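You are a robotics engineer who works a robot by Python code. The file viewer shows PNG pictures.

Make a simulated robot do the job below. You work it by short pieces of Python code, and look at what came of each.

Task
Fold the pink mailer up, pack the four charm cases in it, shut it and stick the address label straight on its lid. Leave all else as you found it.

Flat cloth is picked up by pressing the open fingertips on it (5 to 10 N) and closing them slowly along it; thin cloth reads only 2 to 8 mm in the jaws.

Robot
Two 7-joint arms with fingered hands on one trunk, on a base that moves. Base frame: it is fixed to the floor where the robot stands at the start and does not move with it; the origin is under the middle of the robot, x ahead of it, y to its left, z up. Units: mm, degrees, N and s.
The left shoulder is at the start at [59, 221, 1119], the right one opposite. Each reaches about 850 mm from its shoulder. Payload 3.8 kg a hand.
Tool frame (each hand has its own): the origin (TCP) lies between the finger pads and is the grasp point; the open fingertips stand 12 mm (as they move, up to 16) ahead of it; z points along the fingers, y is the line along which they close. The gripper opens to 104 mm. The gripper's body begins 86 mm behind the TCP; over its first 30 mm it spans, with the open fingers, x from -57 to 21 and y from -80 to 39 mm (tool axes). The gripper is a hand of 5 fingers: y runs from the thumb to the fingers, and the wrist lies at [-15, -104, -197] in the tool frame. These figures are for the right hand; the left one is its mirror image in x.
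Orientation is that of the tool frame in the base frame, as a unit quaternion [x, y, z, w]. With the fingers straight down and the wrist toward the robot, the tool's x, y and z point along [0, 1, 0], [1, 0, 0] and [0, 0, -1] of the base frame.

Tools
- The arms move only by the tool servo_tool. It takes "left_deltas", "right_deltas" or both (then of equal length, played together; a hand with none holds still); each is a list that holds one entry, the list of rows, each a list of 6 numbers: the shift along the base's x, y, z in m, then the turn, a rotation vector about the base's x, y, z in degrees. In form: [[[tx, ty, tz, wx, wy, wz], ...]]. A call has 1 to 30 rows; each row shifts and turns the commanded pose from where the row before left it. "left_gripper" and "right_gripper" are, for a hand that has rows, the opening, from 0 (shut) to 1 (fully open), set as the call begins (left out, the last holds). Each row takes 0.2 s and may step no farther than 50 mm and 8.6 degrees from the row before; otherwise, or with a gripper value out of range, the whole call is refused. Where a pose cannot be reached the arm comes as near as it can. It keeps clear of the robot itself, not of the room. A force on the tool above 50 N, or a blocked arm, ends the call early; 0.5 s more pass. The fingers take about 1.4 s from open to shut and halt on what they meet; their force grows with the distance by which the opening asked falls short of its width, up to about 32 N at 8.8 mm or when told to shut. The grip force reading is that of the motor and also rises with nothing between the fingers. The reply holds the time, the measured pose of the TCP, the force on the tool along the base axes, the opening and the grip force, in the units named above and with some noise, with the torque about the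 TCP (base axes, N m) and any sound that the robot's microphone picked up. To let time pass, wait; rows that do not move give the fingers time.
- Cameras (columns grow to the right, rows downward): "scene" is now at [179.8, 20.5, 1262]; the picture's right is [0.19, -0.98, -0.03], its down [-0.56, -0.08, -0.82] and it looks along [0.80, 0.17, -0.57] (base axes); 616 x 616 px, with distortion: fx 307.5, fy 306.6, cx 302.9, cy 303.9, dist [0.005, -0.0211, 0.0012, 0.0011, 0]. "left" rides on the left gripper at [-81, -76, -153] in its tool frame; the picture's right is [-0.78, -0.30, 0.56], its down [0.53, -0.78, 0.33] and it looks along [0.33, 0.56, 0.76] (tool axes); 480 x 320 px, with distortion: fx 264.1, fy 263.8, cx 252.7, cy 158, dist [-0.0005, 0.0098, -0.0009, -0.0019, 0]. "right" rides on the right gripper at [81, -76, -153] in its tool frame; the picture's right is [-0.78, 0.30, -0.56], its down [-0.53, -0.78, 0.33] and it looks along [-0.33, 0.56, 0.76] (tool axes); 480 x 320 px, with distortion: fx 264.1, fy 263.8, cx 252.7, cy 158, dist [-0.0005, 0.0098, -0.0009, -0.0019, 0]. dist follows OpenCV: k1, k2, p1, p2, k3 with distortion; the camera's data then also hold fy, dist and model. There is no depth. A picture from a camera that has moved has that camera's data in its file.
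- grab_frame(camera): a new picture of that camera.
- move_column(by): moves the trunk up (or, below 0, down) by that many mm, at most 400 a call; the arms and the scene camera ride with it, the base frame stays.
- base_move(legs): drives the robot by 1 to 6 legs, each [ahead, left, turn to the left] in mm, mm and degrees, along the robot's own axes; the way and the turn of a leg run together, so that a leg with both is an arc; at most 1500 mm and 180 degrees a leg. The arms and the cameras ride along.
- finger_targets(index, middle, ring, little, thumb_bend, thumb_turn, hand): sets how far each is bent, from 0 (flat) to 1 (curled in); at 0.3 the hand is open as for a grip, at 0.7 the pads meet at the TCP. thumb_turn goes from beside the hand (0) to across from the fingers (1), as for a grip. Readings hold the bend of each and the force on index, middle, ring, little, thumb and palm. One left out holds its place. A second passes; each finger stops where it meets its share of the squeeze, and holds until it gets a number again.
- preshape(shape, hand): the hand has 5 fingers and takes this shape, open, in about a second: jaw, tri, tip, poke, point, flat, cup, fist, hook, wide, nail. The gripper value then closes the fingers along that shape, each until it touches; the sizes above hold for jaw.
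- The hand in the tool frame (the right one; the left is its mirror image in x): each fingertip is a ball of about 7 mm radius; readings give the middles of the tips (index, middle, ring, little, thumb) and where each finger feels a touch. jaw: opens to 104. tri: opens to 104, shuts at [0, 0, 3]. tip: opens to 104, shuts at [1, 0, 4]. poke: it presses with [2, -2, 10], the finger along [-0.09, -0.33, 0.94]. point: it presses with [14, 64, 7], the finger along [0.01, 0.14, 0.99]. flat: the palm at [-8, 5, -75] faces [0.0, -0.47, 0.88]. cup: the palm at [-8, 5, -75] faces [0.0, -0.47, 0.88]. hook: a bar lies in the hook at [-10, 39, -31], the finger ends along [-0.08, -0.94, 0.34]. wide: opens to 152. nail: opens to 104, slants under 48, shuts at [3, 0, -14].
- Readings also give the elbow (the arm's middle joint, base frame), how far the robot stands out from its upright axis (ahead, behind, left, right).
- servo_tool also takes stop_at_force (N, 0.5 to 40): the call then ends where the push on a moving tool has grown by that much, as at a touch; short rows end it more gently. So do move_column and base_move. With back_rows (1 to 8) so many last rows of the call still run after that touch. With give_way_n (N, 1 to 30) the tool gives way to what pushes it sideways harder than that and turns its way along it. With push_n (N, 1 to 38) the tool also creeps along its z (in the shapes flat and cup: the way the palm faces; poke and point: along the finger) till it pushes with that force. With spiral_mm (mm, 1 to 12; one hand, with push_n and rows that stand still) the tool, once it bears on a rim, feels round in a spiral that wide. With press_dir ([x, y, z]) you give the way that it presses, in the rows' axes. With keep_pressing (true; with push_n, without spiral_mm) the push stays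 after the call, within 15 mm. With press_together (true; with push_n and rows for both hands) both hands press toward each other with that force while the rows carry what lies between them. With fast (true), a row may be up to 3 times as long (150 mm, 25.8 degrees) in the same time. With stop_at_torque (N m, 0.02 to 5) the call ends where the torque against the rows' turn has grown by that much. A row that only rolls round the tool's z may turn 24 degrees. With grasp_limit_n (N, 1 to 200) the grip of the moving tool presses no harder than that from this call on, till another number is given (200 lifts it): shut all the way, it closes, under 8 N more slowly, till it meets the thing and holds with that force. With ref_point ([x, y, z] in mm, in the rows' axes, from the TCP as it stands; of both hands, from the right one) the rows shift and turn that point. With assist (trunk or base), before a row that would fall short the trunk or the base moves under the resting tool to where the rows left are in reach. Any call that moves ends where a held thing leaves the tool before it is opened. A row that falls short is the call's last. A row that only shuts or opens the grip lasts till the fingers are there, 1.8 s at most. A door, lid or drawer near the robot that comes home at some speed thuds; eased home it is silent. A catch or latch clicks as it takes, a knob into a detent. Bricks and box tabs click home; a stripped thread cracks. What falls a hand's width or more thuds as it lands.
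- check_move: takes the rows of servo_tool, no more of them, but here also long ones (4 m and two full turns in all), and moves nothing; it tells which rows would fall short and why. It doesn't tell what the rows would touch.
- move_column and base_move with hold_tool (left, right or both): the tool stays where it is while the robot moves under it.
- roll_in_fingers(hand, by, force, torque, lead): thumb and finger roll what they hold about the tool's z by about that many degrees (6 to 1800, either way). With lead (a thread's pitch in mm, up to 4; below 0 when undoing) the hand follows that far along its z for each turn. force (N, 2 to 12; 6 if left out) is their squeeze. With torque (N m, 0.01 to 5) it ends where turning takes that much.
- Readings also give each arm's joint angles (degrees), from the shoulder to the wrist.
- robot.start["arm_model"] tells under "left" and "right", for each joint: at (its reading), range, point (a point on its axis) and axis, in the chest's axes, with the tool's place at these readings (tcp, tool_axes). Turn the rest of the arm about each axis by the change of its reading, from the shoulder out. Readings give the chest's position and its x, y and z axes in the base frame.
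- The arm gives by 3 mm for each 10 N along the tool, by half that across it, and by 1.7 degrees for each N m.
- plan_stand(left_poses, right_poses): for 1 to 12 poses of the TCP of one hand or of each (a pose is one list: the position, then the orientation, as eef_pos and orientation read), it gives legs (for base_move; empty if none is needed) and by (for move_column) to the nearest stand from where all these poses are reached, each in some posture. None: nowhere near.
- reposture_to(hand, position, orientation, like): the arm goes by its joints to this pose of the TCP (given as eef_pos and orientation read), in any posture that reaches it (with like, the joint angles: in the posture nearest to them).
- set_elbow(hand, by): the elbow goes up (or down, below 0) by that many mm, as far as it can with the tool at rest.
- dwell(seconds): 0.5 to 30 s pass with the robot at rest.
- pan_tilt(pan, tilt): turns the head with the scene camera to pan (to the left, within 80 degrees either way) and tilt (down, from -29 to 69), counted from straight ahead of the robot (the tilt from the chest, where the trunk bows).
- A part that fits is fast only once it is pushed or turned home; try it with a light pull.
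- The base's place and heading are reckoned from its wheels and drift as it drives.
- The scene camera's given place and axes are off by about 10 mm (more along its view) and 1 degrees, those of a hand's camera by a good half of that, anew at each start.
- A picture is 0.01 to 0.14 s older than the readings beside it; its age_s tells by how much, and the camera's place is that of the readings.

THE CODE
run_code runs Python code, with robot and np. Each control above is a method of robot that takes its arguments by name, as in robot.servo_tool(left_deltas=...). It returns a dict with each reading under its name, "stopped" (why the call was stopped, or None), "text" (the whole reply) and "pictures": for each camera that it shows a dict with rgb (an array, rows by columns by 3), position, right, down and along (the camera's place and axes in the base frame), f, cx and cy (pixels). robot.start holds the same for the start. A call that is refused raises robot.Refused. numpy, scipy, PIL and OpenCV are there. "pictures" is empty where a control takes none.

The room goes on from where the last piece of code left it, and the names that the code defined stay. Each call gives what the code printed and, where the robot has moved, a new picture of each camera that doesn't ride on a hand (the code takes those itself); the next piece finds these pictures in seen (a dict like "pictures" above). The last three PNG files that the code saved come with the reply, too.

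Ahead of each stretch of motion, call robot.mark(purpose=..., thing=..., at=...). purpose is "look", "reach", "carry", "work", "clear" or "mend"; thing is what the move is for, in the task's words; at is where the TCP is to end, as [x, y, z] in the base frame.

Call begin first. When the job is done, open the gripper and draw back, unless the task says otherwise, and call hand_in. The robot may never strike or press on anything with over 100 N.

Request:
begin()

```text
The code runs in /workdir/runs/start0.
t: 0.0
left_eef_pos: [474.3, 336.6, 1066.8]
left_orientation: [0.707, 0.707, 0.0, 0.0]
left_contact_force: [-0.6, 0.1, -0.2]
left_torque: [0.01, -0.04, 0.01]
left_width: 103.7
left_grasp_force: 0.0
left_shape: jaw
left_bend: [0.3, 0.3, 0.3, 0.3, 0.3, 0.97]
left_finger forces: [0.0, 0.0, 0.0, 0.0, 0.0, 0.1]
left_fingertips: [[-5.1, 57.9, 3.1], [11.2, 58.5, 4.1], [27.9, 59.3, 0.1], [43.8, 57.3, -19.1], [-0.4, -59.4, 1.4]]
left_joint angles: [50.0, 51.4, 2.1, 119.0, 57.1, -112.0, 22.8]
left_elbow: [200.0, 449.4, 1001.4]
right_eef_pos: [420.8, -91.4, 1104.2]
right_orientation: [0.708, 0.707, 0.0, 0.0]
right_contact_force: [-0.1, 0.1, 1.5]
right_torque: [-0.02, -0.01, 0.03]
right_width: 103.6
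right_grasp_force: 0.0
right_shape: jaw
right_bend: [0.3, 0.3, 0.3, 0.3, 0.3, 0.97]
right_finger forces: [0.1, 0.1, 0.1, 0.0, 0.1, 0.0]
right_fingertips: [[5.9, 58.6, 2.3], [-10.8, 59.5, 4.0], [-27.8, 58.8, -0.3], [-42.6, 57.5, -18.9], [0.8, -59.0, 2.3]]
right_joint angles: [97.8, 39.1, -52.1, 126.2, -109.3, 114.9, -107.2]
right_elbow: [301.6, -385.1, 1130.9]
trunk travel left (down, up): [-200.0, 256.0]
robot x, y, heading: [2.8, -0.5, 0.1]
stands out: [550.0, 316.0, 528.0, 456.0]
chest position: [19.3, -0.6, 1125.3]
chest axes: [[0.9851, 0.0, -0.1722], [0.0, 1.0, -0.0001], [0.1722, 0.0001, 0.9851]]
head pan, tilt: [11.1, 24.9]
at 0 s; pictures: scene
```

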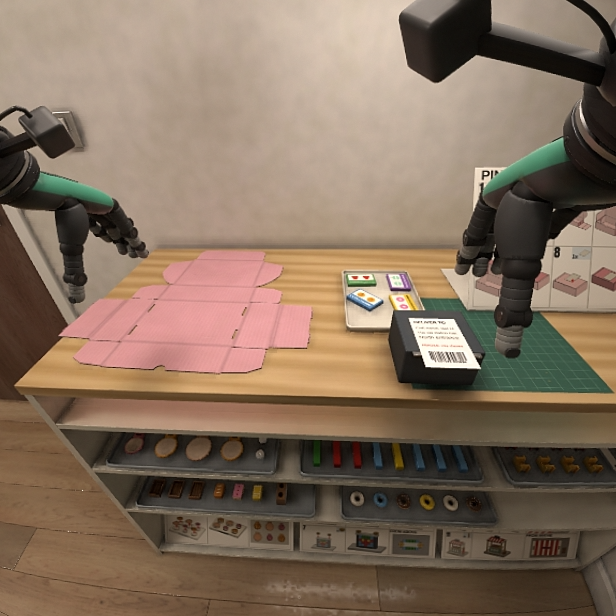

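```python
from PIL import Image
import json
print(robot.start.keys())
print({k:v for k,v in robot.start.items() if k not in('pictures','text')})
pics={}
for c in ['scene','left','right']:
    r=robot.grab_frame(camera=c)
    p=r['pictures'][c]
    pics[c]=p
    print(c,{k:v for k,v in p.items() if k!='rgb'})
    Image.fromarray(p['rgb']).resize((p['rgb'].shape[1]*2,p['rgb'].shape[0]*2),Image.LANCZOS).save(f'{c}0.png')
```

```text
dict_keys(['stopped', 'text', 't', 'left_eef_pos', 'left_orientation', 'left_contact_force', 'left_torque', 'left_width', 'left_grasp_force', 'left_shape', 'left_bend', 'left_finger forces', 'left_fingertips', 'left_joint angles', 'left_elbow', 'right_eef_pos', 'right_orientation', 'right_contact_force', 'right_torque', 'right_width', 'right_grasp_force', 'right_shape', 'right_bend', 'right_finger forces', 'right_fingertips', 'right_joint angles', 'right_elbow', 'trunk travel left (down, up)', 'robot x, y, heading', 'stands out', 'chest position', 'chest axes', 'head pan, tilt', 'pictures', 'arm_model'])
{'stopped': None, 't': 0.0, 'left_eef_pos': [474.3, 336.6, 1066.8], 'left_orientation': [0.707, 0.707, 0.0, 0.0], 'left_contact_force': [-0.6, 0.1, -0.2], 'left_torque': [0.01, -0.04, 0.01], 'left_width': 103.7, 'left_grasp_force': 0.0, 'left_shape': 'jaw', 'left_bend': [0.3, 0.3, 0.3, 0.3, 0.3, 0.97], 'left_finger forces': [0.0, 0.0, 0.0, 0.0, 0.0, 0.1], 'left_fingertips': [[-5.1, 57.9, 3.1], [11.2, 58.5, 4.1], [27.9, 59.3, 0.1], [43.8, 57.3, -19.1], [-0.4, -59.4, 1.4]], 'left_joint angles': [50.0, 51.4, 2.1, 119.0, 57.1, -112.0, 22.8], 'left_elbow': [200.0, 449.4, 1001.4], 'right_eef_pos': [420.8, -91.4, 1104.2], 'right_orientation': [0.708, 0.707, 0.0, 0.0], 'right_contact_force': [-0.1, 0.1, 1.5], 'right_torque': [-0.02, -0.01, 0.03], 'right_width':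 103.6, 'right_grasp_force': 0.0, 'right_shape': 'jaw', 'right_bend': [0.3, 0.3, 0.3, 0.3, 0.3, 0.97], 'right_finger forces': [0.1, 0.1, 0.1, 0.0, 0.1, 0.0], 'right_fingertips': [[5.9, 58.6, 2.3], [-10.8, 59.5, 4.0], [-27.8, 58.8, -0.3], [-42.6, 57.5, -18.9], [0.8, -59.0, 2.3]], 'right_joint angles': [97.8, 39.1, -52.1, 126.2, -109.3, 114.9, -107.2], 'right_elbow': [301.6, -385.1, 1130.9], 'trunk travel left (down, up)': [-200.0, 256.0], 'robot x, y, heading': [2.8, -0.5, 0.1], 'stands out': [550.0, 316.0, 528.0, 456.0], 'chest position': [19.3, -0.6, 1125.3], 'chest axes': [[0.9851, 0.0, -0.1722], [0.0, 1.0, -0.0001], [0.1722, 0.0001, 0.9851]], 'head pan, tilt': [11.1, 24.9], 'arm_model': {'left': {'at': [49.99, 51.44, 2.14, 119.01, 57.08, -111.99, 22.77], 'range': [[-66.0, 170.0], [-23.0, 147.0], [-147.0, 147.0], [2.0, 144.0], [-164.0, 164.0], [-115.0, 115.0], [-172.0, 172.0]], 'point': [[39.7, 152.0, 0.2], [39.7, 221.0, 0.2], [81.5, 289.5, -34.9], [197.4, 450.1, -93.5], [251.3, 433.0, -0.3], [320.5, 352.9, 196.0], [360.7, 352.9, 158.4]], 'axis': [[0.0, -1.0, -0.0001], [0.6428, 0.0, 0.7661], [-0.4775, -0.782, 0.4006], [0.6226, -0.6228, -0.4737], [-0.3106, 0.359, -0.8802], [-0.2645, -0.922, -0.2827], [-0.7303, 0.0, 0.6831]], 'slides': [False, False, False, False, False, False, False], 'tcp': [457.4, 337.9, 19.7], 'tool_axes': [[0.0, 1.0, 0.0001], [0.9851, 0.0, 0.1721], [0.1721, 0.0001, -0.9851]]}, 'right': {'at': [97.79, 39.07, -52.13, 126.17, -109.25, 114.85, -107.22], 'range': [[-66.0, 170.0], [-23.0, 147.0], [-147.0, 147.0], [2.0, 144.0], [-164.0, 164.0], [-115.0, 115.0], [-172.0, 172.0]], 'point': [[39.7, -152.1, 0.2], [39.7, -221.2, 0.2], [107.1, -276.4, 9.4], [276.4, -387.1, 51.0], [289.0, -300.5, 116.0], [261.4, -107.2, 223.8], [301.6, -107.2, 186.2]], 'axis': [[0.0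, -1.0, -0.0001], [0.1358, 0.0001, -0.9907], [0.7692, -0.6303, 0.1054], [-0.4905, -0.4766, 0.7295], [-0.1234, 0.8667, 0.4833], [-0.6526, 0.296, -0.6975], [0.7302, 0.0001, -0.6832]], 'slides': [False, False, False, False, False, False, False], 'tcp': [398.3, -92.2, 47.5], 'tool_axes': [[-0.0001, 1.0, 0.0], [0.9851, 0.0001, 0.172], [0.172, 0.0, -0.9851]]}}}
scene {'position': array([ 179.8,   20.5, 1262. ]), 'right': array([ 0.19  , -0.9812, -0.0331]), 'down': array([-0.5627, -0.0812, -0.8226]), 'along': array([ 0.8045,  0.1749, -0.5676]), 'f': 307.5, 'cx': 302.9, 'cy': 303.9, 'fy': 306.6, 'dist': array([ 0.005 , -0.0211,  0.0012,  0.0011,  0.    ]), 'model': 'radial', 'age_s': 0.032}
left {'position': array([ 399.1,  257. , 1217.1]), 'right': array([-0.2972, -0.7754, -0.5571]), 'down': array([-0.7769,  0.5355, -0.3309]), 'along': array([ 0.5551,  0.3345, -0.7616]), 'f': 264.1, 'cx': 252.7, 'cy': 158.0, 'fy': 263.8, 'dist': array([-0.0005,  0.0098, -0.0009, -0.0019,  0.    ]), 'model': 'radial', 'age_s': 0.041}
right {'position': array([ 344.4,  -11.5, 1256. ]), 'right': array([ 0.2959, -0.7764,  0.5564]), 'down': array([-0.7775, -0.5342, -0.3319]), 'along': array([ 0.5549, -0.3344, -0.7617]), 'f': 264.1, 'cx': 252.7, 'cy': 158.0, 'fy': 263.8, 'dist': array([-0.0005,  0.0098, -0.0009, -0.0019,  0.    ]), 'model': 'radial', 'age_s': 0.022}
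at 0 s; pictures: scene0.png, left0.png, right0.png
```

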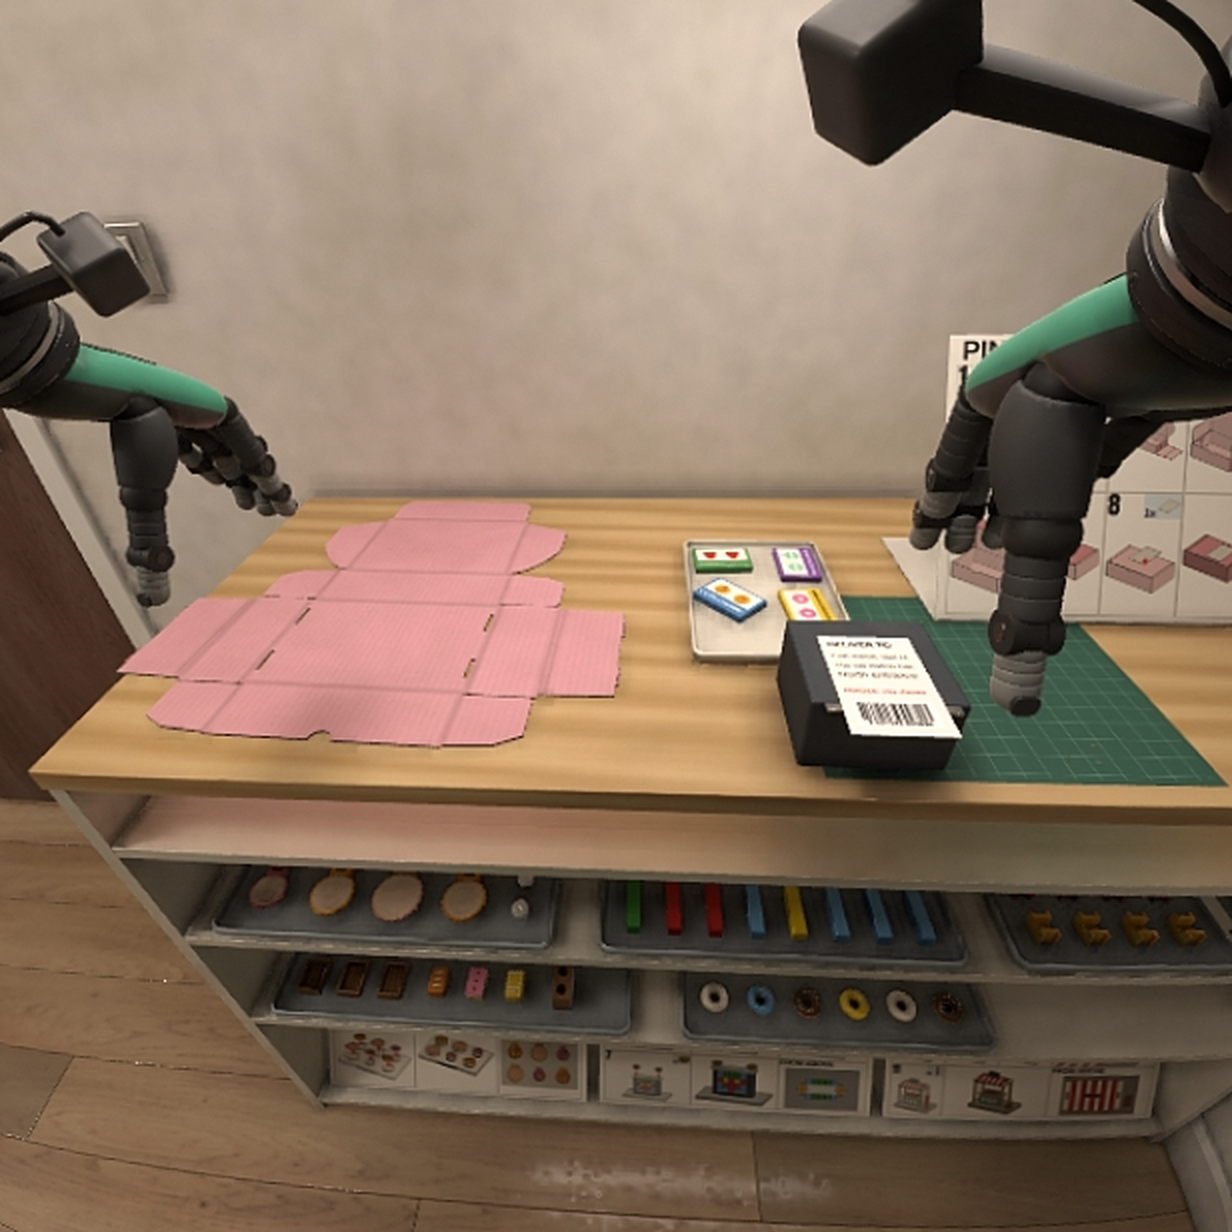

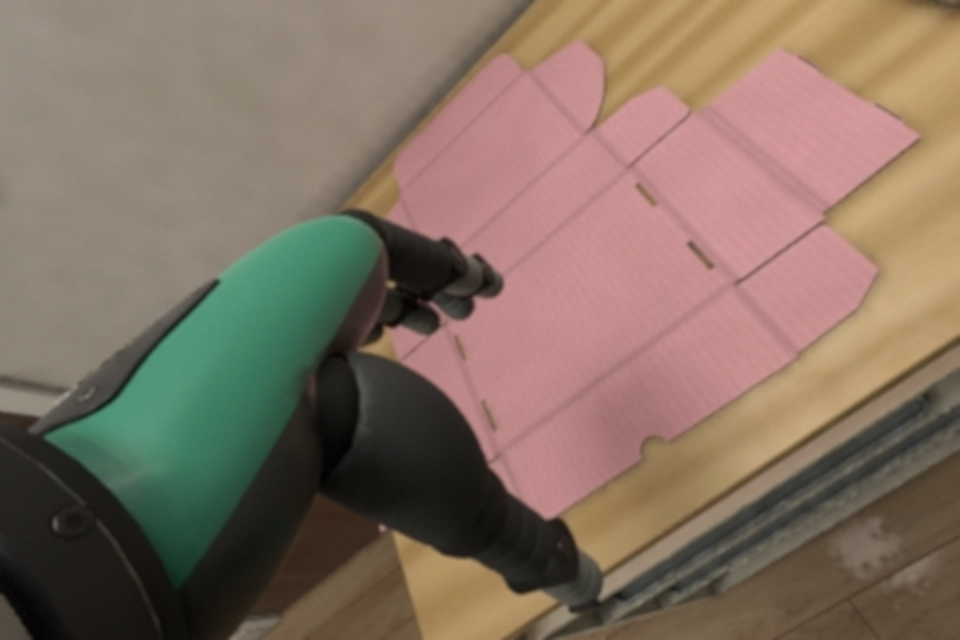

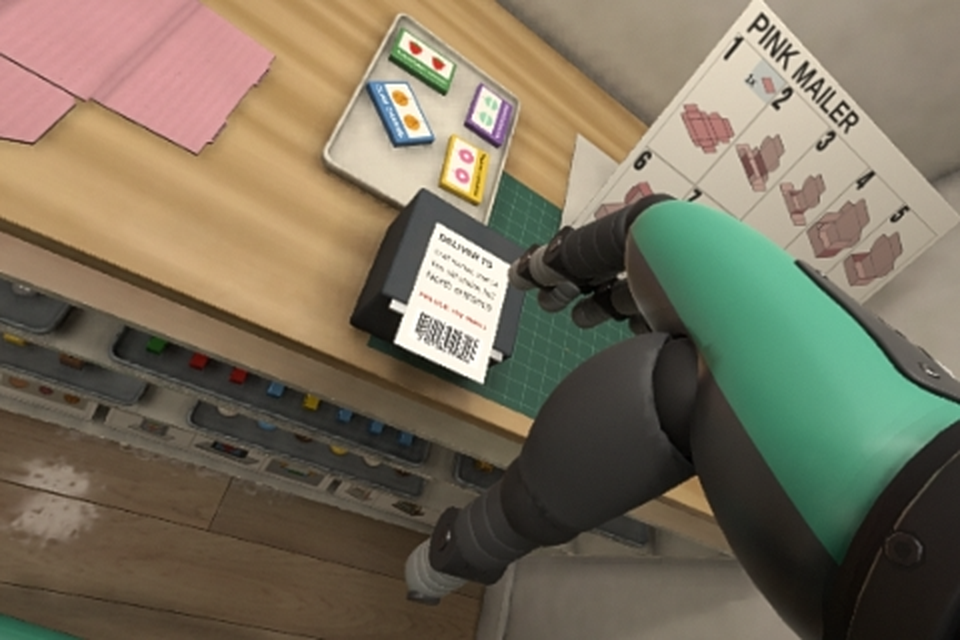

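```python
import cv2
from scipy.spatial.transform import Rotation as Rot
def K(p): return np.array([[p['f'],0,p['cx']],[0,p.get('fy',p['f']),p['cy']],[0,0,1.]])
def Rm(p): return np.array([p['right'],p['down'],p['along']]).T
def ray(p,u,v):
    n=cv2.undistortPoints(np.array([[[u,v]]],float),K(p),np.array(p['dist'],float))[0,0]
    d=Rm(p)@np.array([n[0],n[1],1.]); return np.array(p['position'],float),d/np.linalg.norm(d)
def onz(p,u,v,z):
    o,d=ray(p,u,v); return o+d*(z-o[2])/d[2]
def proj(p,X):
    X=np.atleast_2d(np.array(X,float)); c=(X-p['position'])@Rm(p)
    return cv2.projectPoints(c,np.zeros(3),np.zeros(3),K(p),np.array(p['dist'],float))[0][:,0]
def tri(*obs):
    A=np.zeros((3,3));b=np.zeros(3);rs=[]
    for p,u,v in obs:
        o,d=ray(p,u,v);M=np.eye(3)-np.outer(d,d);A+=M;b+=M@o;rs.append((o,M))
    X=np.linalg.solve(A,b);return X.round(1),[round(float(np.linalg.norm(M@(X-o))),1) for o,M in rs]
def crop(p,box,s,name,grid=False):
    im=Image.fromarray(p['rgb']).crop(box);im=im.resize((im.width*s,im.height*s),Image.BICUBIC)
    if grid:
        from PIL import ImageDraw
        d=ImageDraw.Draw(im)
        for u in range((box[0]//grid+1)*grid,box[2],grid):
            x=(u-box[0]+.5)*s; d.line([x,0,x,8],fill='blue'); d.text((x+2,8),str(u),fill='blue')
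        for v in range((box[1]//grid+1)*grid,box[3],grid):
            y=(v-box[1]+.5)*s; d.line([0,y,8,y],fill='blue'); d.text((10,y-5),str(v),fill='blue')
    im.save(name)
def avg(c,n=6):
    ps=[robot.grab_frame(camera=c)['pictures'][c] for i in range(n)]
    p=dict(ps[-1]);p['rgb']=np.mean([q['rgb'].astype(float) for q in ps],0).round().astype(np.uint8);return p
P0={c:avg(c) for c in ['scene','left','right']}
im=Image.fromarray(P0['right']['rgb']).crop((270,0,480,170)).resize((1260,1020),Image.BICUBIC).rotate(42,expand=False);im.save('a.png')
crop(P0['scene'],(40,235,330,390),5,'b.png',20)
crop(P0['left'],(170,0,480,280),4,'c.png',20)
```

```text
at 0 s; pictures: a.png, b.png, c.png
```

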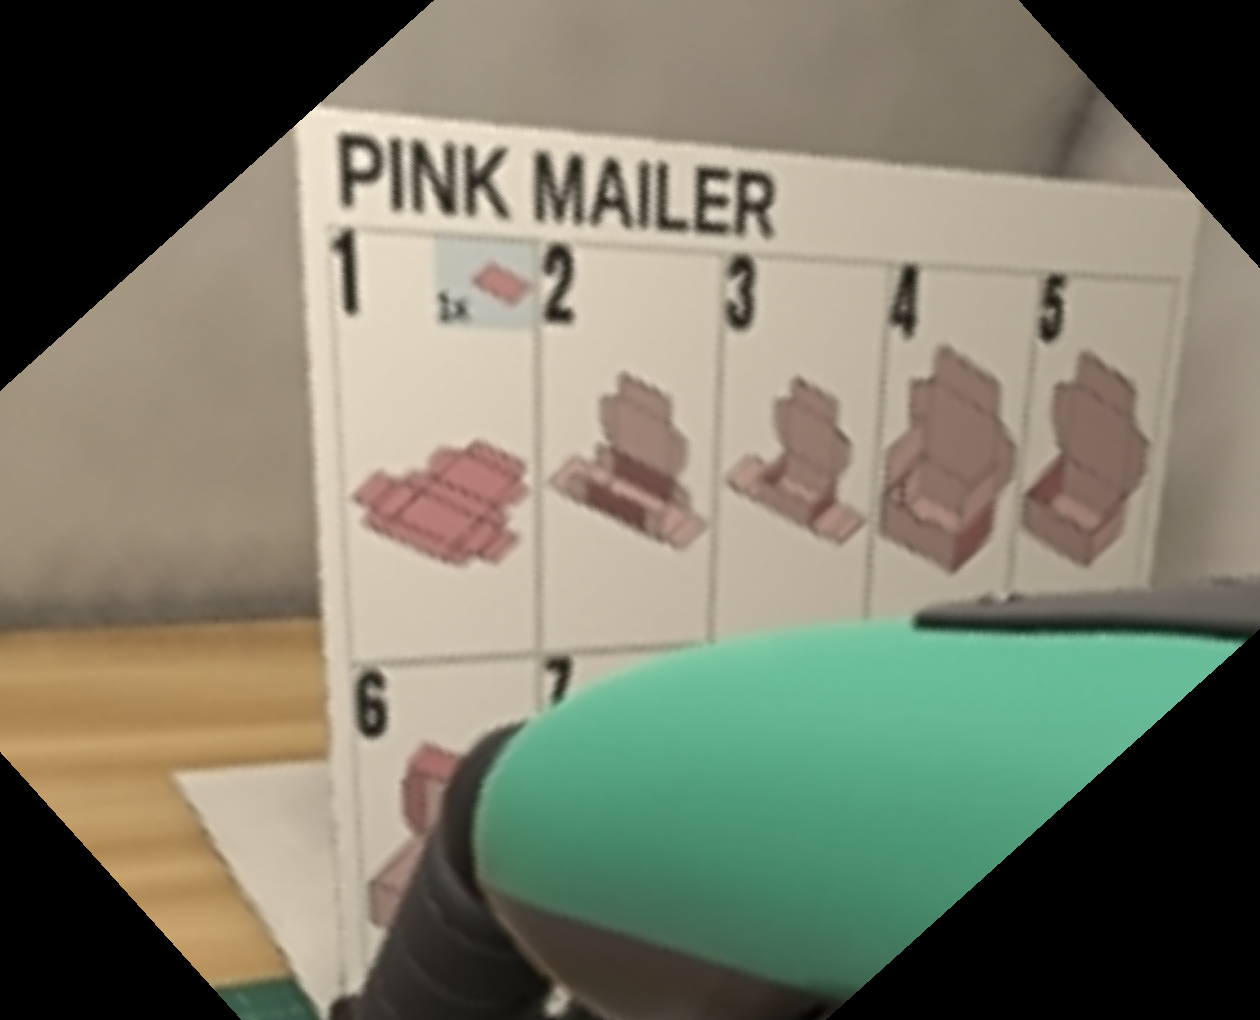

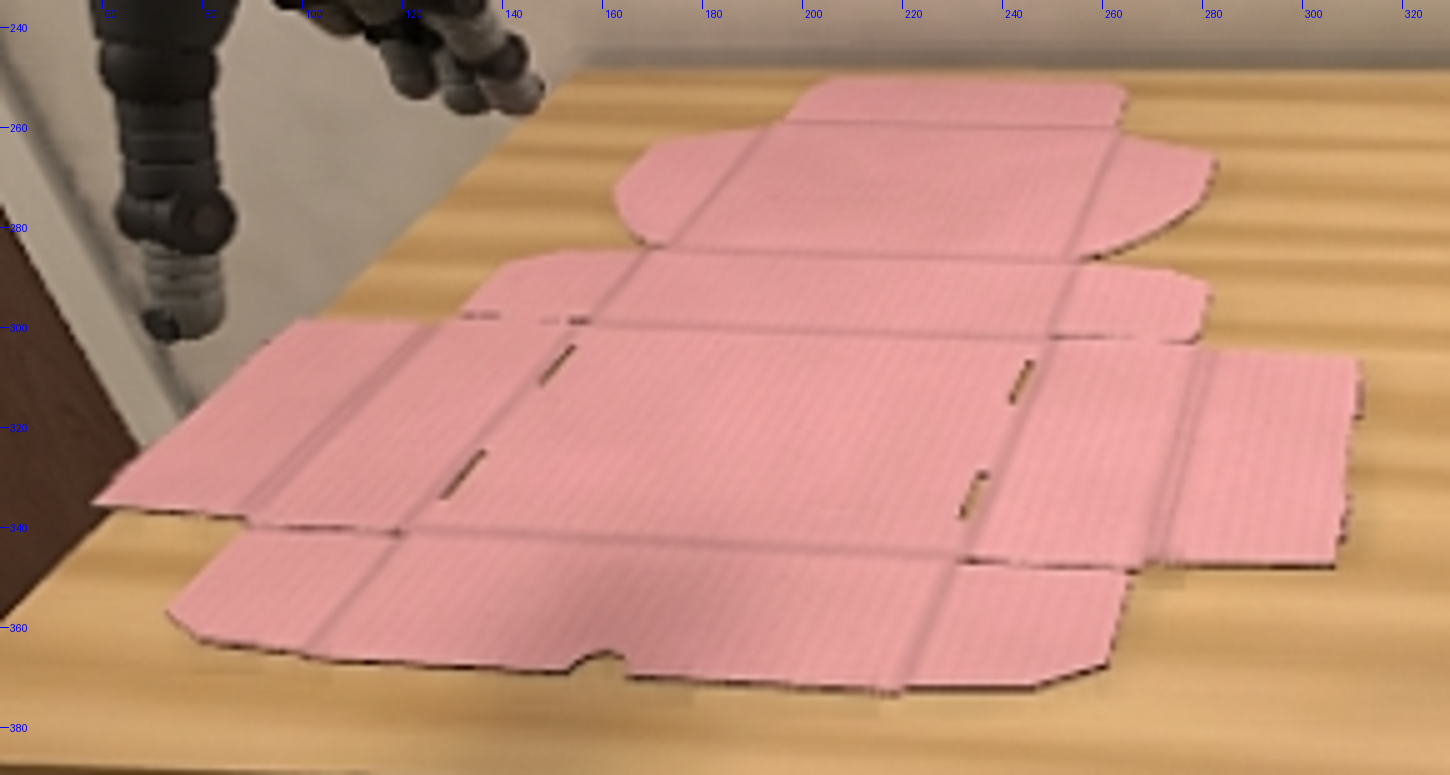

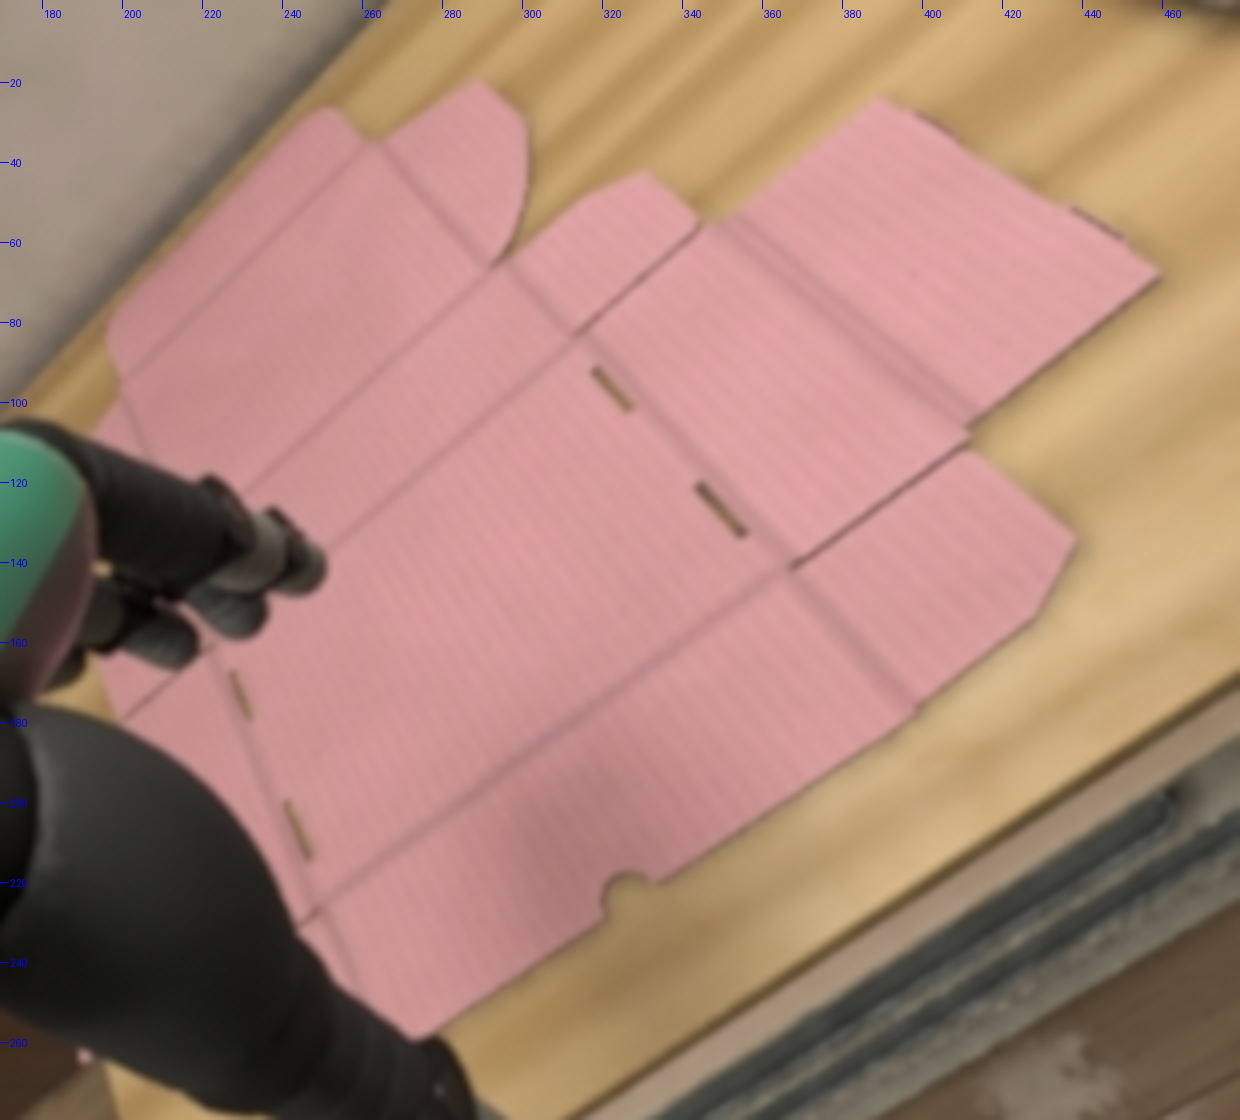

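```python
def S(x,y): return (P0['scene'],40+x/5-.5,235+y/5-.5)
def L(x,y): return (P0['left'],170+x/4-.5,y/4-.5)
def Rr(x,y): return (P0['right'],x/2-.5,y/2-.5)
F={'slotRB_far':(S(1031,361),L(593,369)),'slotRB_near':(S(1013,403),L(632,411)),
'slotRF_far':(S(984,472),L(698,484)),'slotRF_near':(S(964,518),L(746,536)),
'slotLB_far':(S(574,346),L(232,673)),'slotLB_near':(S(541,385),L(250,718)),
'slotLF_far':(S(484,451),L(286,802)),'slotLF_near':(S(443,498),L(310,860)),
'FR':(S(957,561),L(790,570)),'BR':(S(1050,337),L(577,335)),
'innerR_near':(S(1336,566),L(1162,271),Rr(197,153)),'innerR_far':(S(1358,358),L(881,97)),
'earFR':(S(1108,665),L(1078,541)),'earFR2':(S(1035,688),L(1037,615)),'frontR':(S(902,692),L(918,712)),
'notchR':(S(626,677),L(658,884)),'notchL':(S(568,672),L(605,919)),
'lidR':(S(1120,128),L(372,142)),'lidBR':(S(1072,261),L(495,266)),'lidflapR':(S(1217,157),L(480,78))}
for k,v in F.items(): print(k,tri(*v))
```

```text
slotRB_far (array([680. , 258. , 884.7]), [4.7, 4.7])
slotRB_near (array([651.9, 255.4, 884.2]), [3.9, 3.9])
slotRF_far (array([609.1, 251.4, 883.3]), [3.2, 3.2])
slotRF_near (array([581. , 248.4, 884.2]), [3.1, 3.1])
slotLB_far (array([639.7, 441.3, 905.8]), [1.2, 1.2])
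slotLB_near (array([617.9, 442.5, 901.8]), [0.0, 0.0])
slotLF_far (array([576.9, 439.7, 900.2]), [0.8, 0.8])
slotLF_near (array([551.7, 439.4, 897.8]), [1.6, 1.6])
FR (array([563.1, 243.9, 880.3]), [2.1, 2.1])
BR (array([699.2, 256. , 884.5]), [4.6, 4.6])
innerR_near (array([594. , 105.5, 864.5]), [5.2, 4.0, 4.2])
innerR_far (array([713.2, 121.6, 875.7]), [5.5, 5.5])
earFR (array([527.3, 175.9, 873.9]), [2.6, 2.6])
earFR2 (array([513.4, 196.9, 874.3]), [2.1, 2.1])
frontR (array([502.9, 238.9, 877.6]), [1.0, 1.0])
notchR (array([490.5, 330.7, 883.5]), [0.7, 0.7])
notchL (array([488.1, 350.6, 885.1]), [0.7, 0.7])
lidR (array([890.3, 283.6, 885.5]), [8.4, 8.4])
lidBR (array([762.1, 267.4, 883.3]), [5.6, 5.6])
lidflapR (array([877.4, 225.7, 879.8]), [6.9, 6.9])
at 0 s; pictures: none, as the robot has not moved
```

```python
crop(P0['scene'],(320,220,616,420),5,'a.png',20)
crop(P0['right'],(140,0,340,220),6,'b.png',20)
crop(P0['right'],(0,0,160,140),6,'c.png',20)
```

```text
at 0 s; pictures: a.png, b.png, c.png
```

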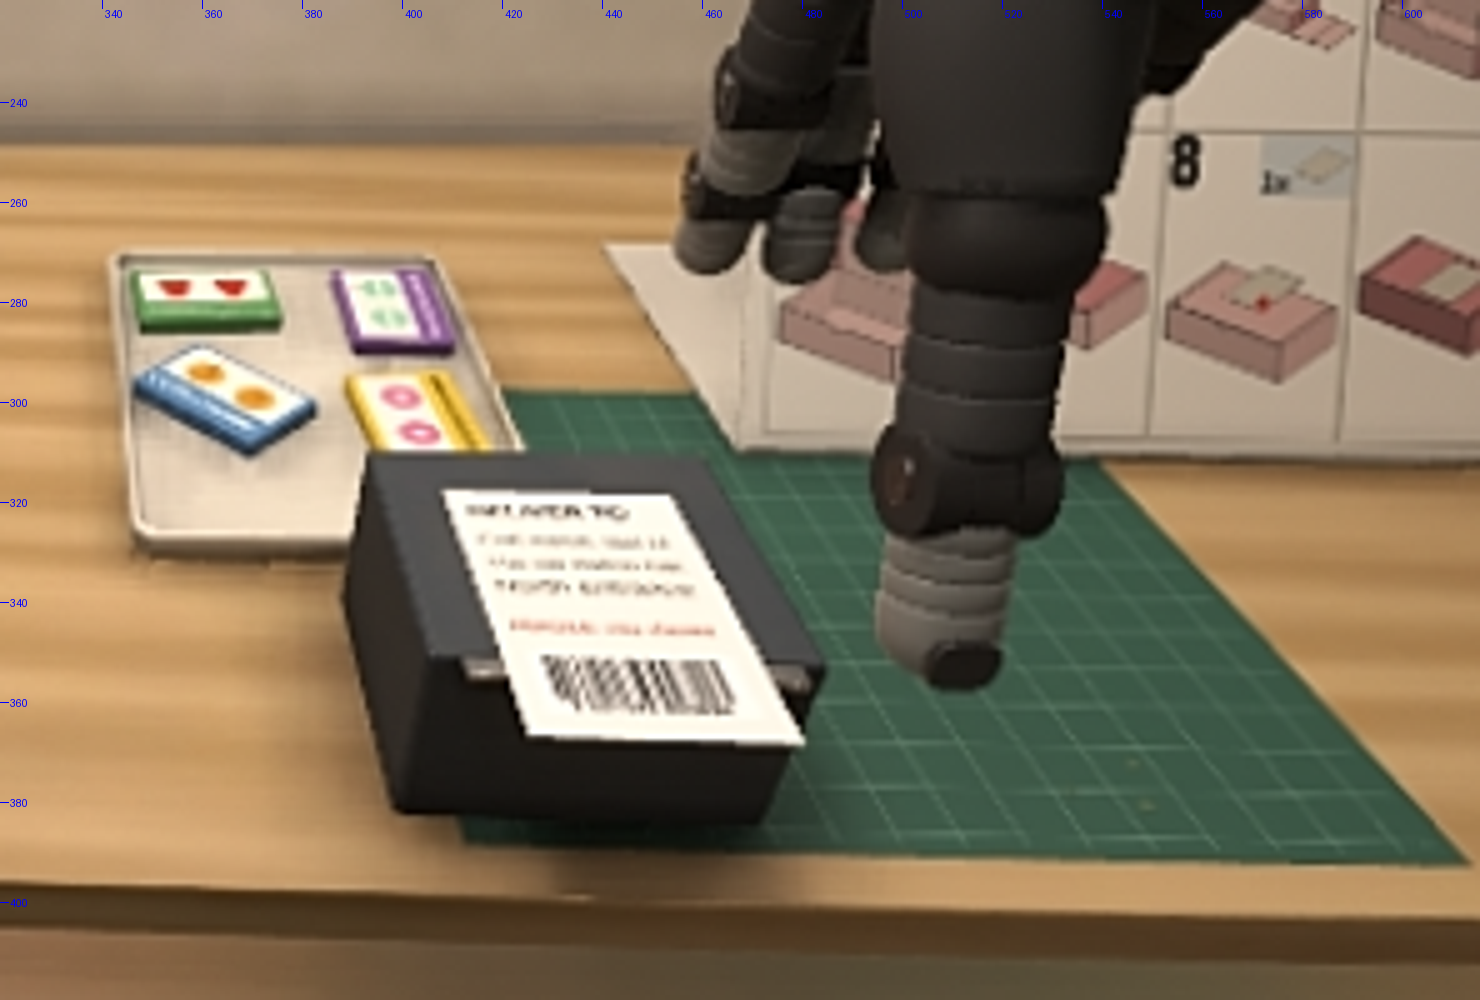

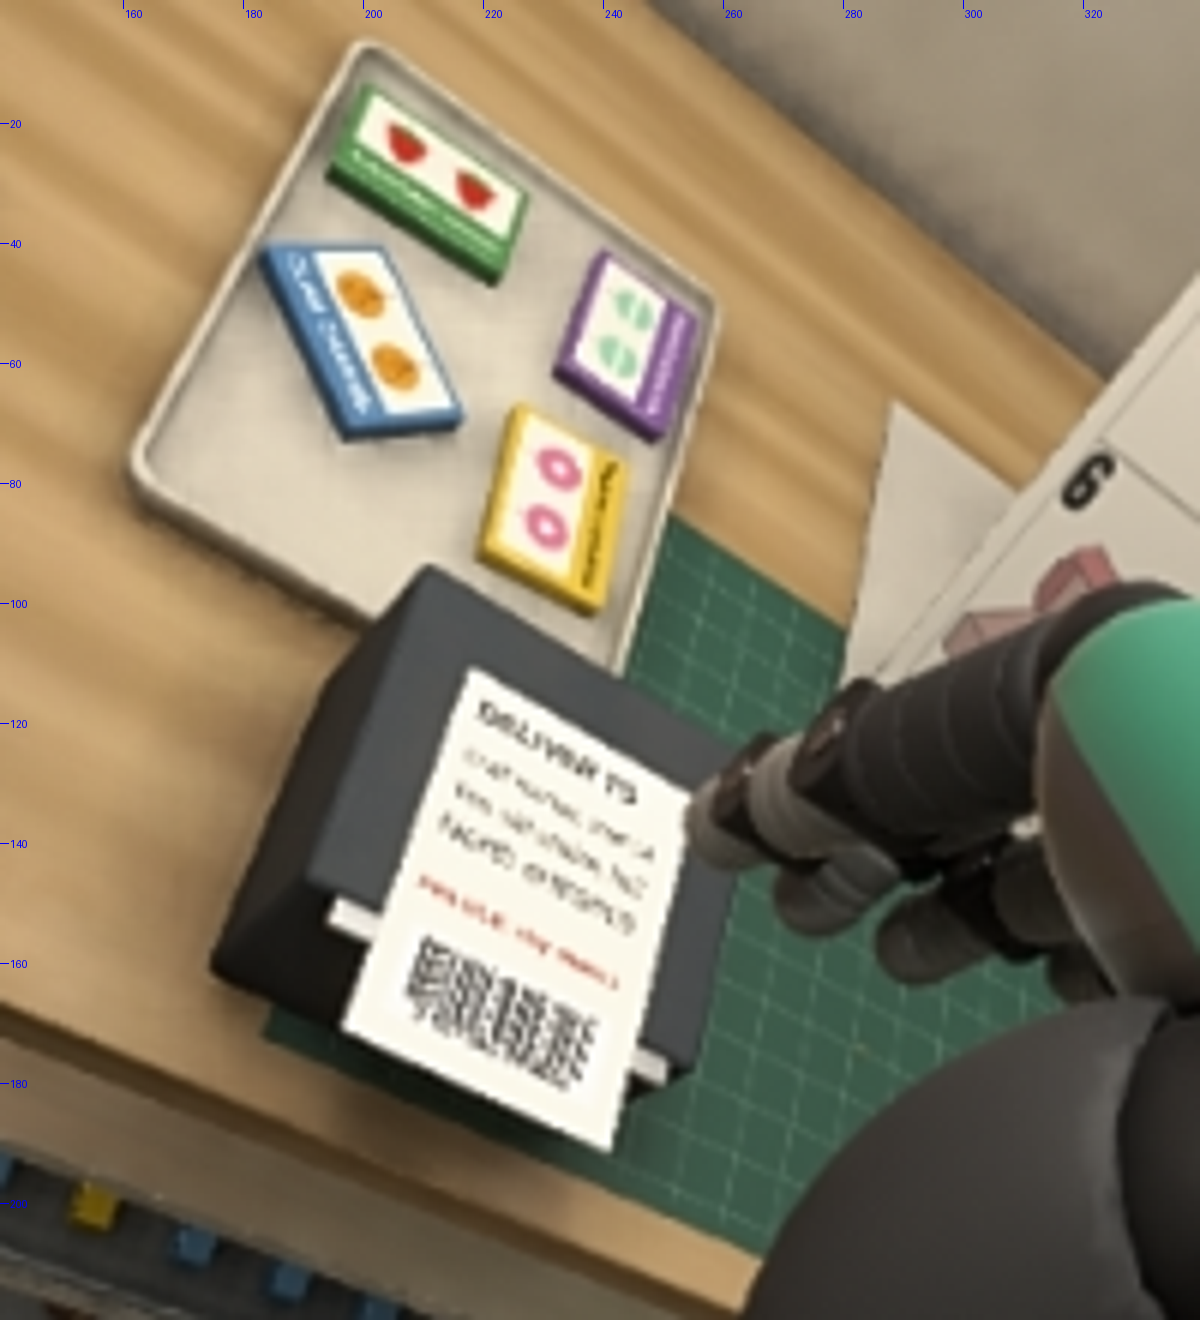

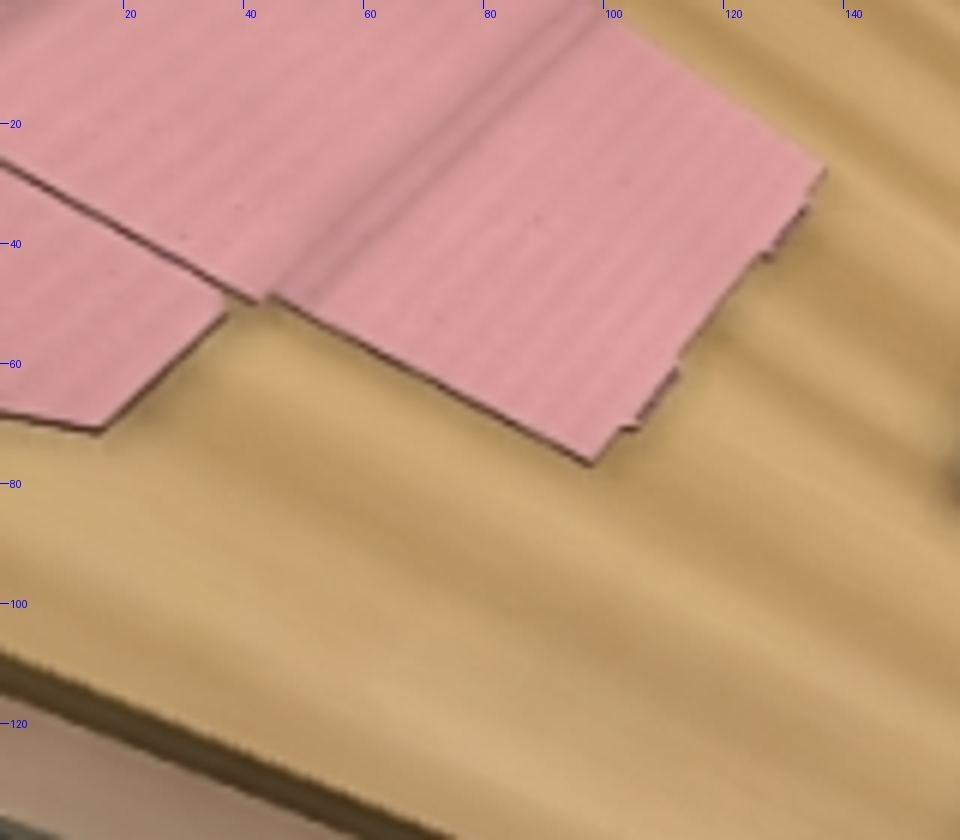

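```python
from PIL import ImageDraw
def tips(r,h):
    R=Rot.from_quat(r[h+'_orientation']).as_matrix()
    return np.array(r[h+'_eef_pos'])+np.array(r[h+'_fingertips'])@R.T
def sphere_outline(p,C,rad,n=24):
    d=np.array(C)-p['position'];D=np.linalg.norm(d);d/=D
    a=np.cross(d,[0,0,1.]);a/=np.linalg.norm(a);b=np.cross(d,a)
    return proj(p,[C+rad*(np.cos(t)*a+np.sin(t)*b) for t in np.linspace(0,2*np.pi,n)])
def view(p,box,s,lines=(),pts=(),gamma=1.0,grid=20,name=None):
    rgb=(255*(p['rgb']/255.)**gamma).astype(np.uint8)
    im=Image.fromarray(rgb).crop(box);im=im.resize((im.width*s,im.height*s),Image.BICUBIC);d=ImageDraw.Draw(im)
    T=lambda uv:[((u-box[0]+.5)*s,(v-box[1]+.5)*s) for u,v in uv]
    if grid:
        for u in range((box[0]//grid+1)*grid,box[2],grid):
            x=(u-box[0]+.5)*s; d.line([x,0,x,8],fill='blue'); d.text((x+2,8),str(u),fill='blue')
        for v in range((box[1]//grid+1)*grid,box[3],grid):
            y=(v-box[1]+.5)*s; d.line([0,y,8,y],fill='blue'); d.text((10,y-5),str(v),fill='blue')
    for l in lines: d.line(T(l),fill=(0,255,255),width=1)
    for x,y in T(pts): d.ellipse([x-2,y-2,x+2,y+2],fill=(255,0,0))
    if name: im.save(name)
    return im
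def hcat(ims,name):
    W=sum(i.width for i in ims);H=max(i.height for i in ims);o=Image.new('RGB',(W,H));x=0
    for i in ims:o.paste(i,(x,0));x+=i.width
    o.save(name)
r0=robot.grab_frame(camera='scene')
TL,TR=tips(r0,'left'),tips(r0,'right')
p=P0['scene'];ol=[sphere_outline(p,c,7) for c in list(TL)+list(TR)]
hcat([view(p,(50,220,160,320),6,ol,gamma=.7),view(p,(440,230,540,370),6,ol,gamma=.7)],'a.png')
p=P0['left'];ol=[sphere_outline(p,c,7) for c in TL]
view(p,(170,100,330,320),5,ol,gamma=.6,name='b.png')
p=P0['right'];ol=[sphere_outline(p,c,7) for c in TR]
view(p,(180,100,340,320),5,ol,gamma=.6,name='c.png')
```

```text
Traceback (most recent call last):
  File "code5", line 28, in <module>
    TL,TR=tips(r0,'left'),tips(r0,'right')
          ~~~~^^^^^^^^^^^
  File "code5", line 4, in tips
    R=Rot.from_quat(r[h+'_orientation']).as_matrix()
                    ~^^^^^^^^^^^^^^^^^^
KeyError: 'left_orientation'
at 0 s; pictures: none, as the robot has not moved
```

```python
print(r0.keys(), r0['text'])
r0=robot.start
TL,TR=tips(r0,'left'),tips(r0,'right')
p=P0['scene'];ol=[sphere_outline(p,c,7) for c in list(TL)+list(TR)]
hcat([view(p,(50,220,160,320),6,ol,gamma=.7),view(p,(440,230,540,370),6,ol,gamma=.7)],'a.png')
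p=P0['left'];ol=[sphere_outline(p,c,7) for c in TL]
view(p,(170,100,330,320),5,ol,gamma=.6,name='b.png')
p=P0['right'];ol=[sphere_outline(p,c,7) for c in TR]
view(p,(180,100,340,320),5,ol,gamma=.6,name='c.png')
```

```text
dict_keys(['stopped', 'text', 'taken', 'pictures']) taken
at 0 s; pictures: a.png, b.png, c.png
```

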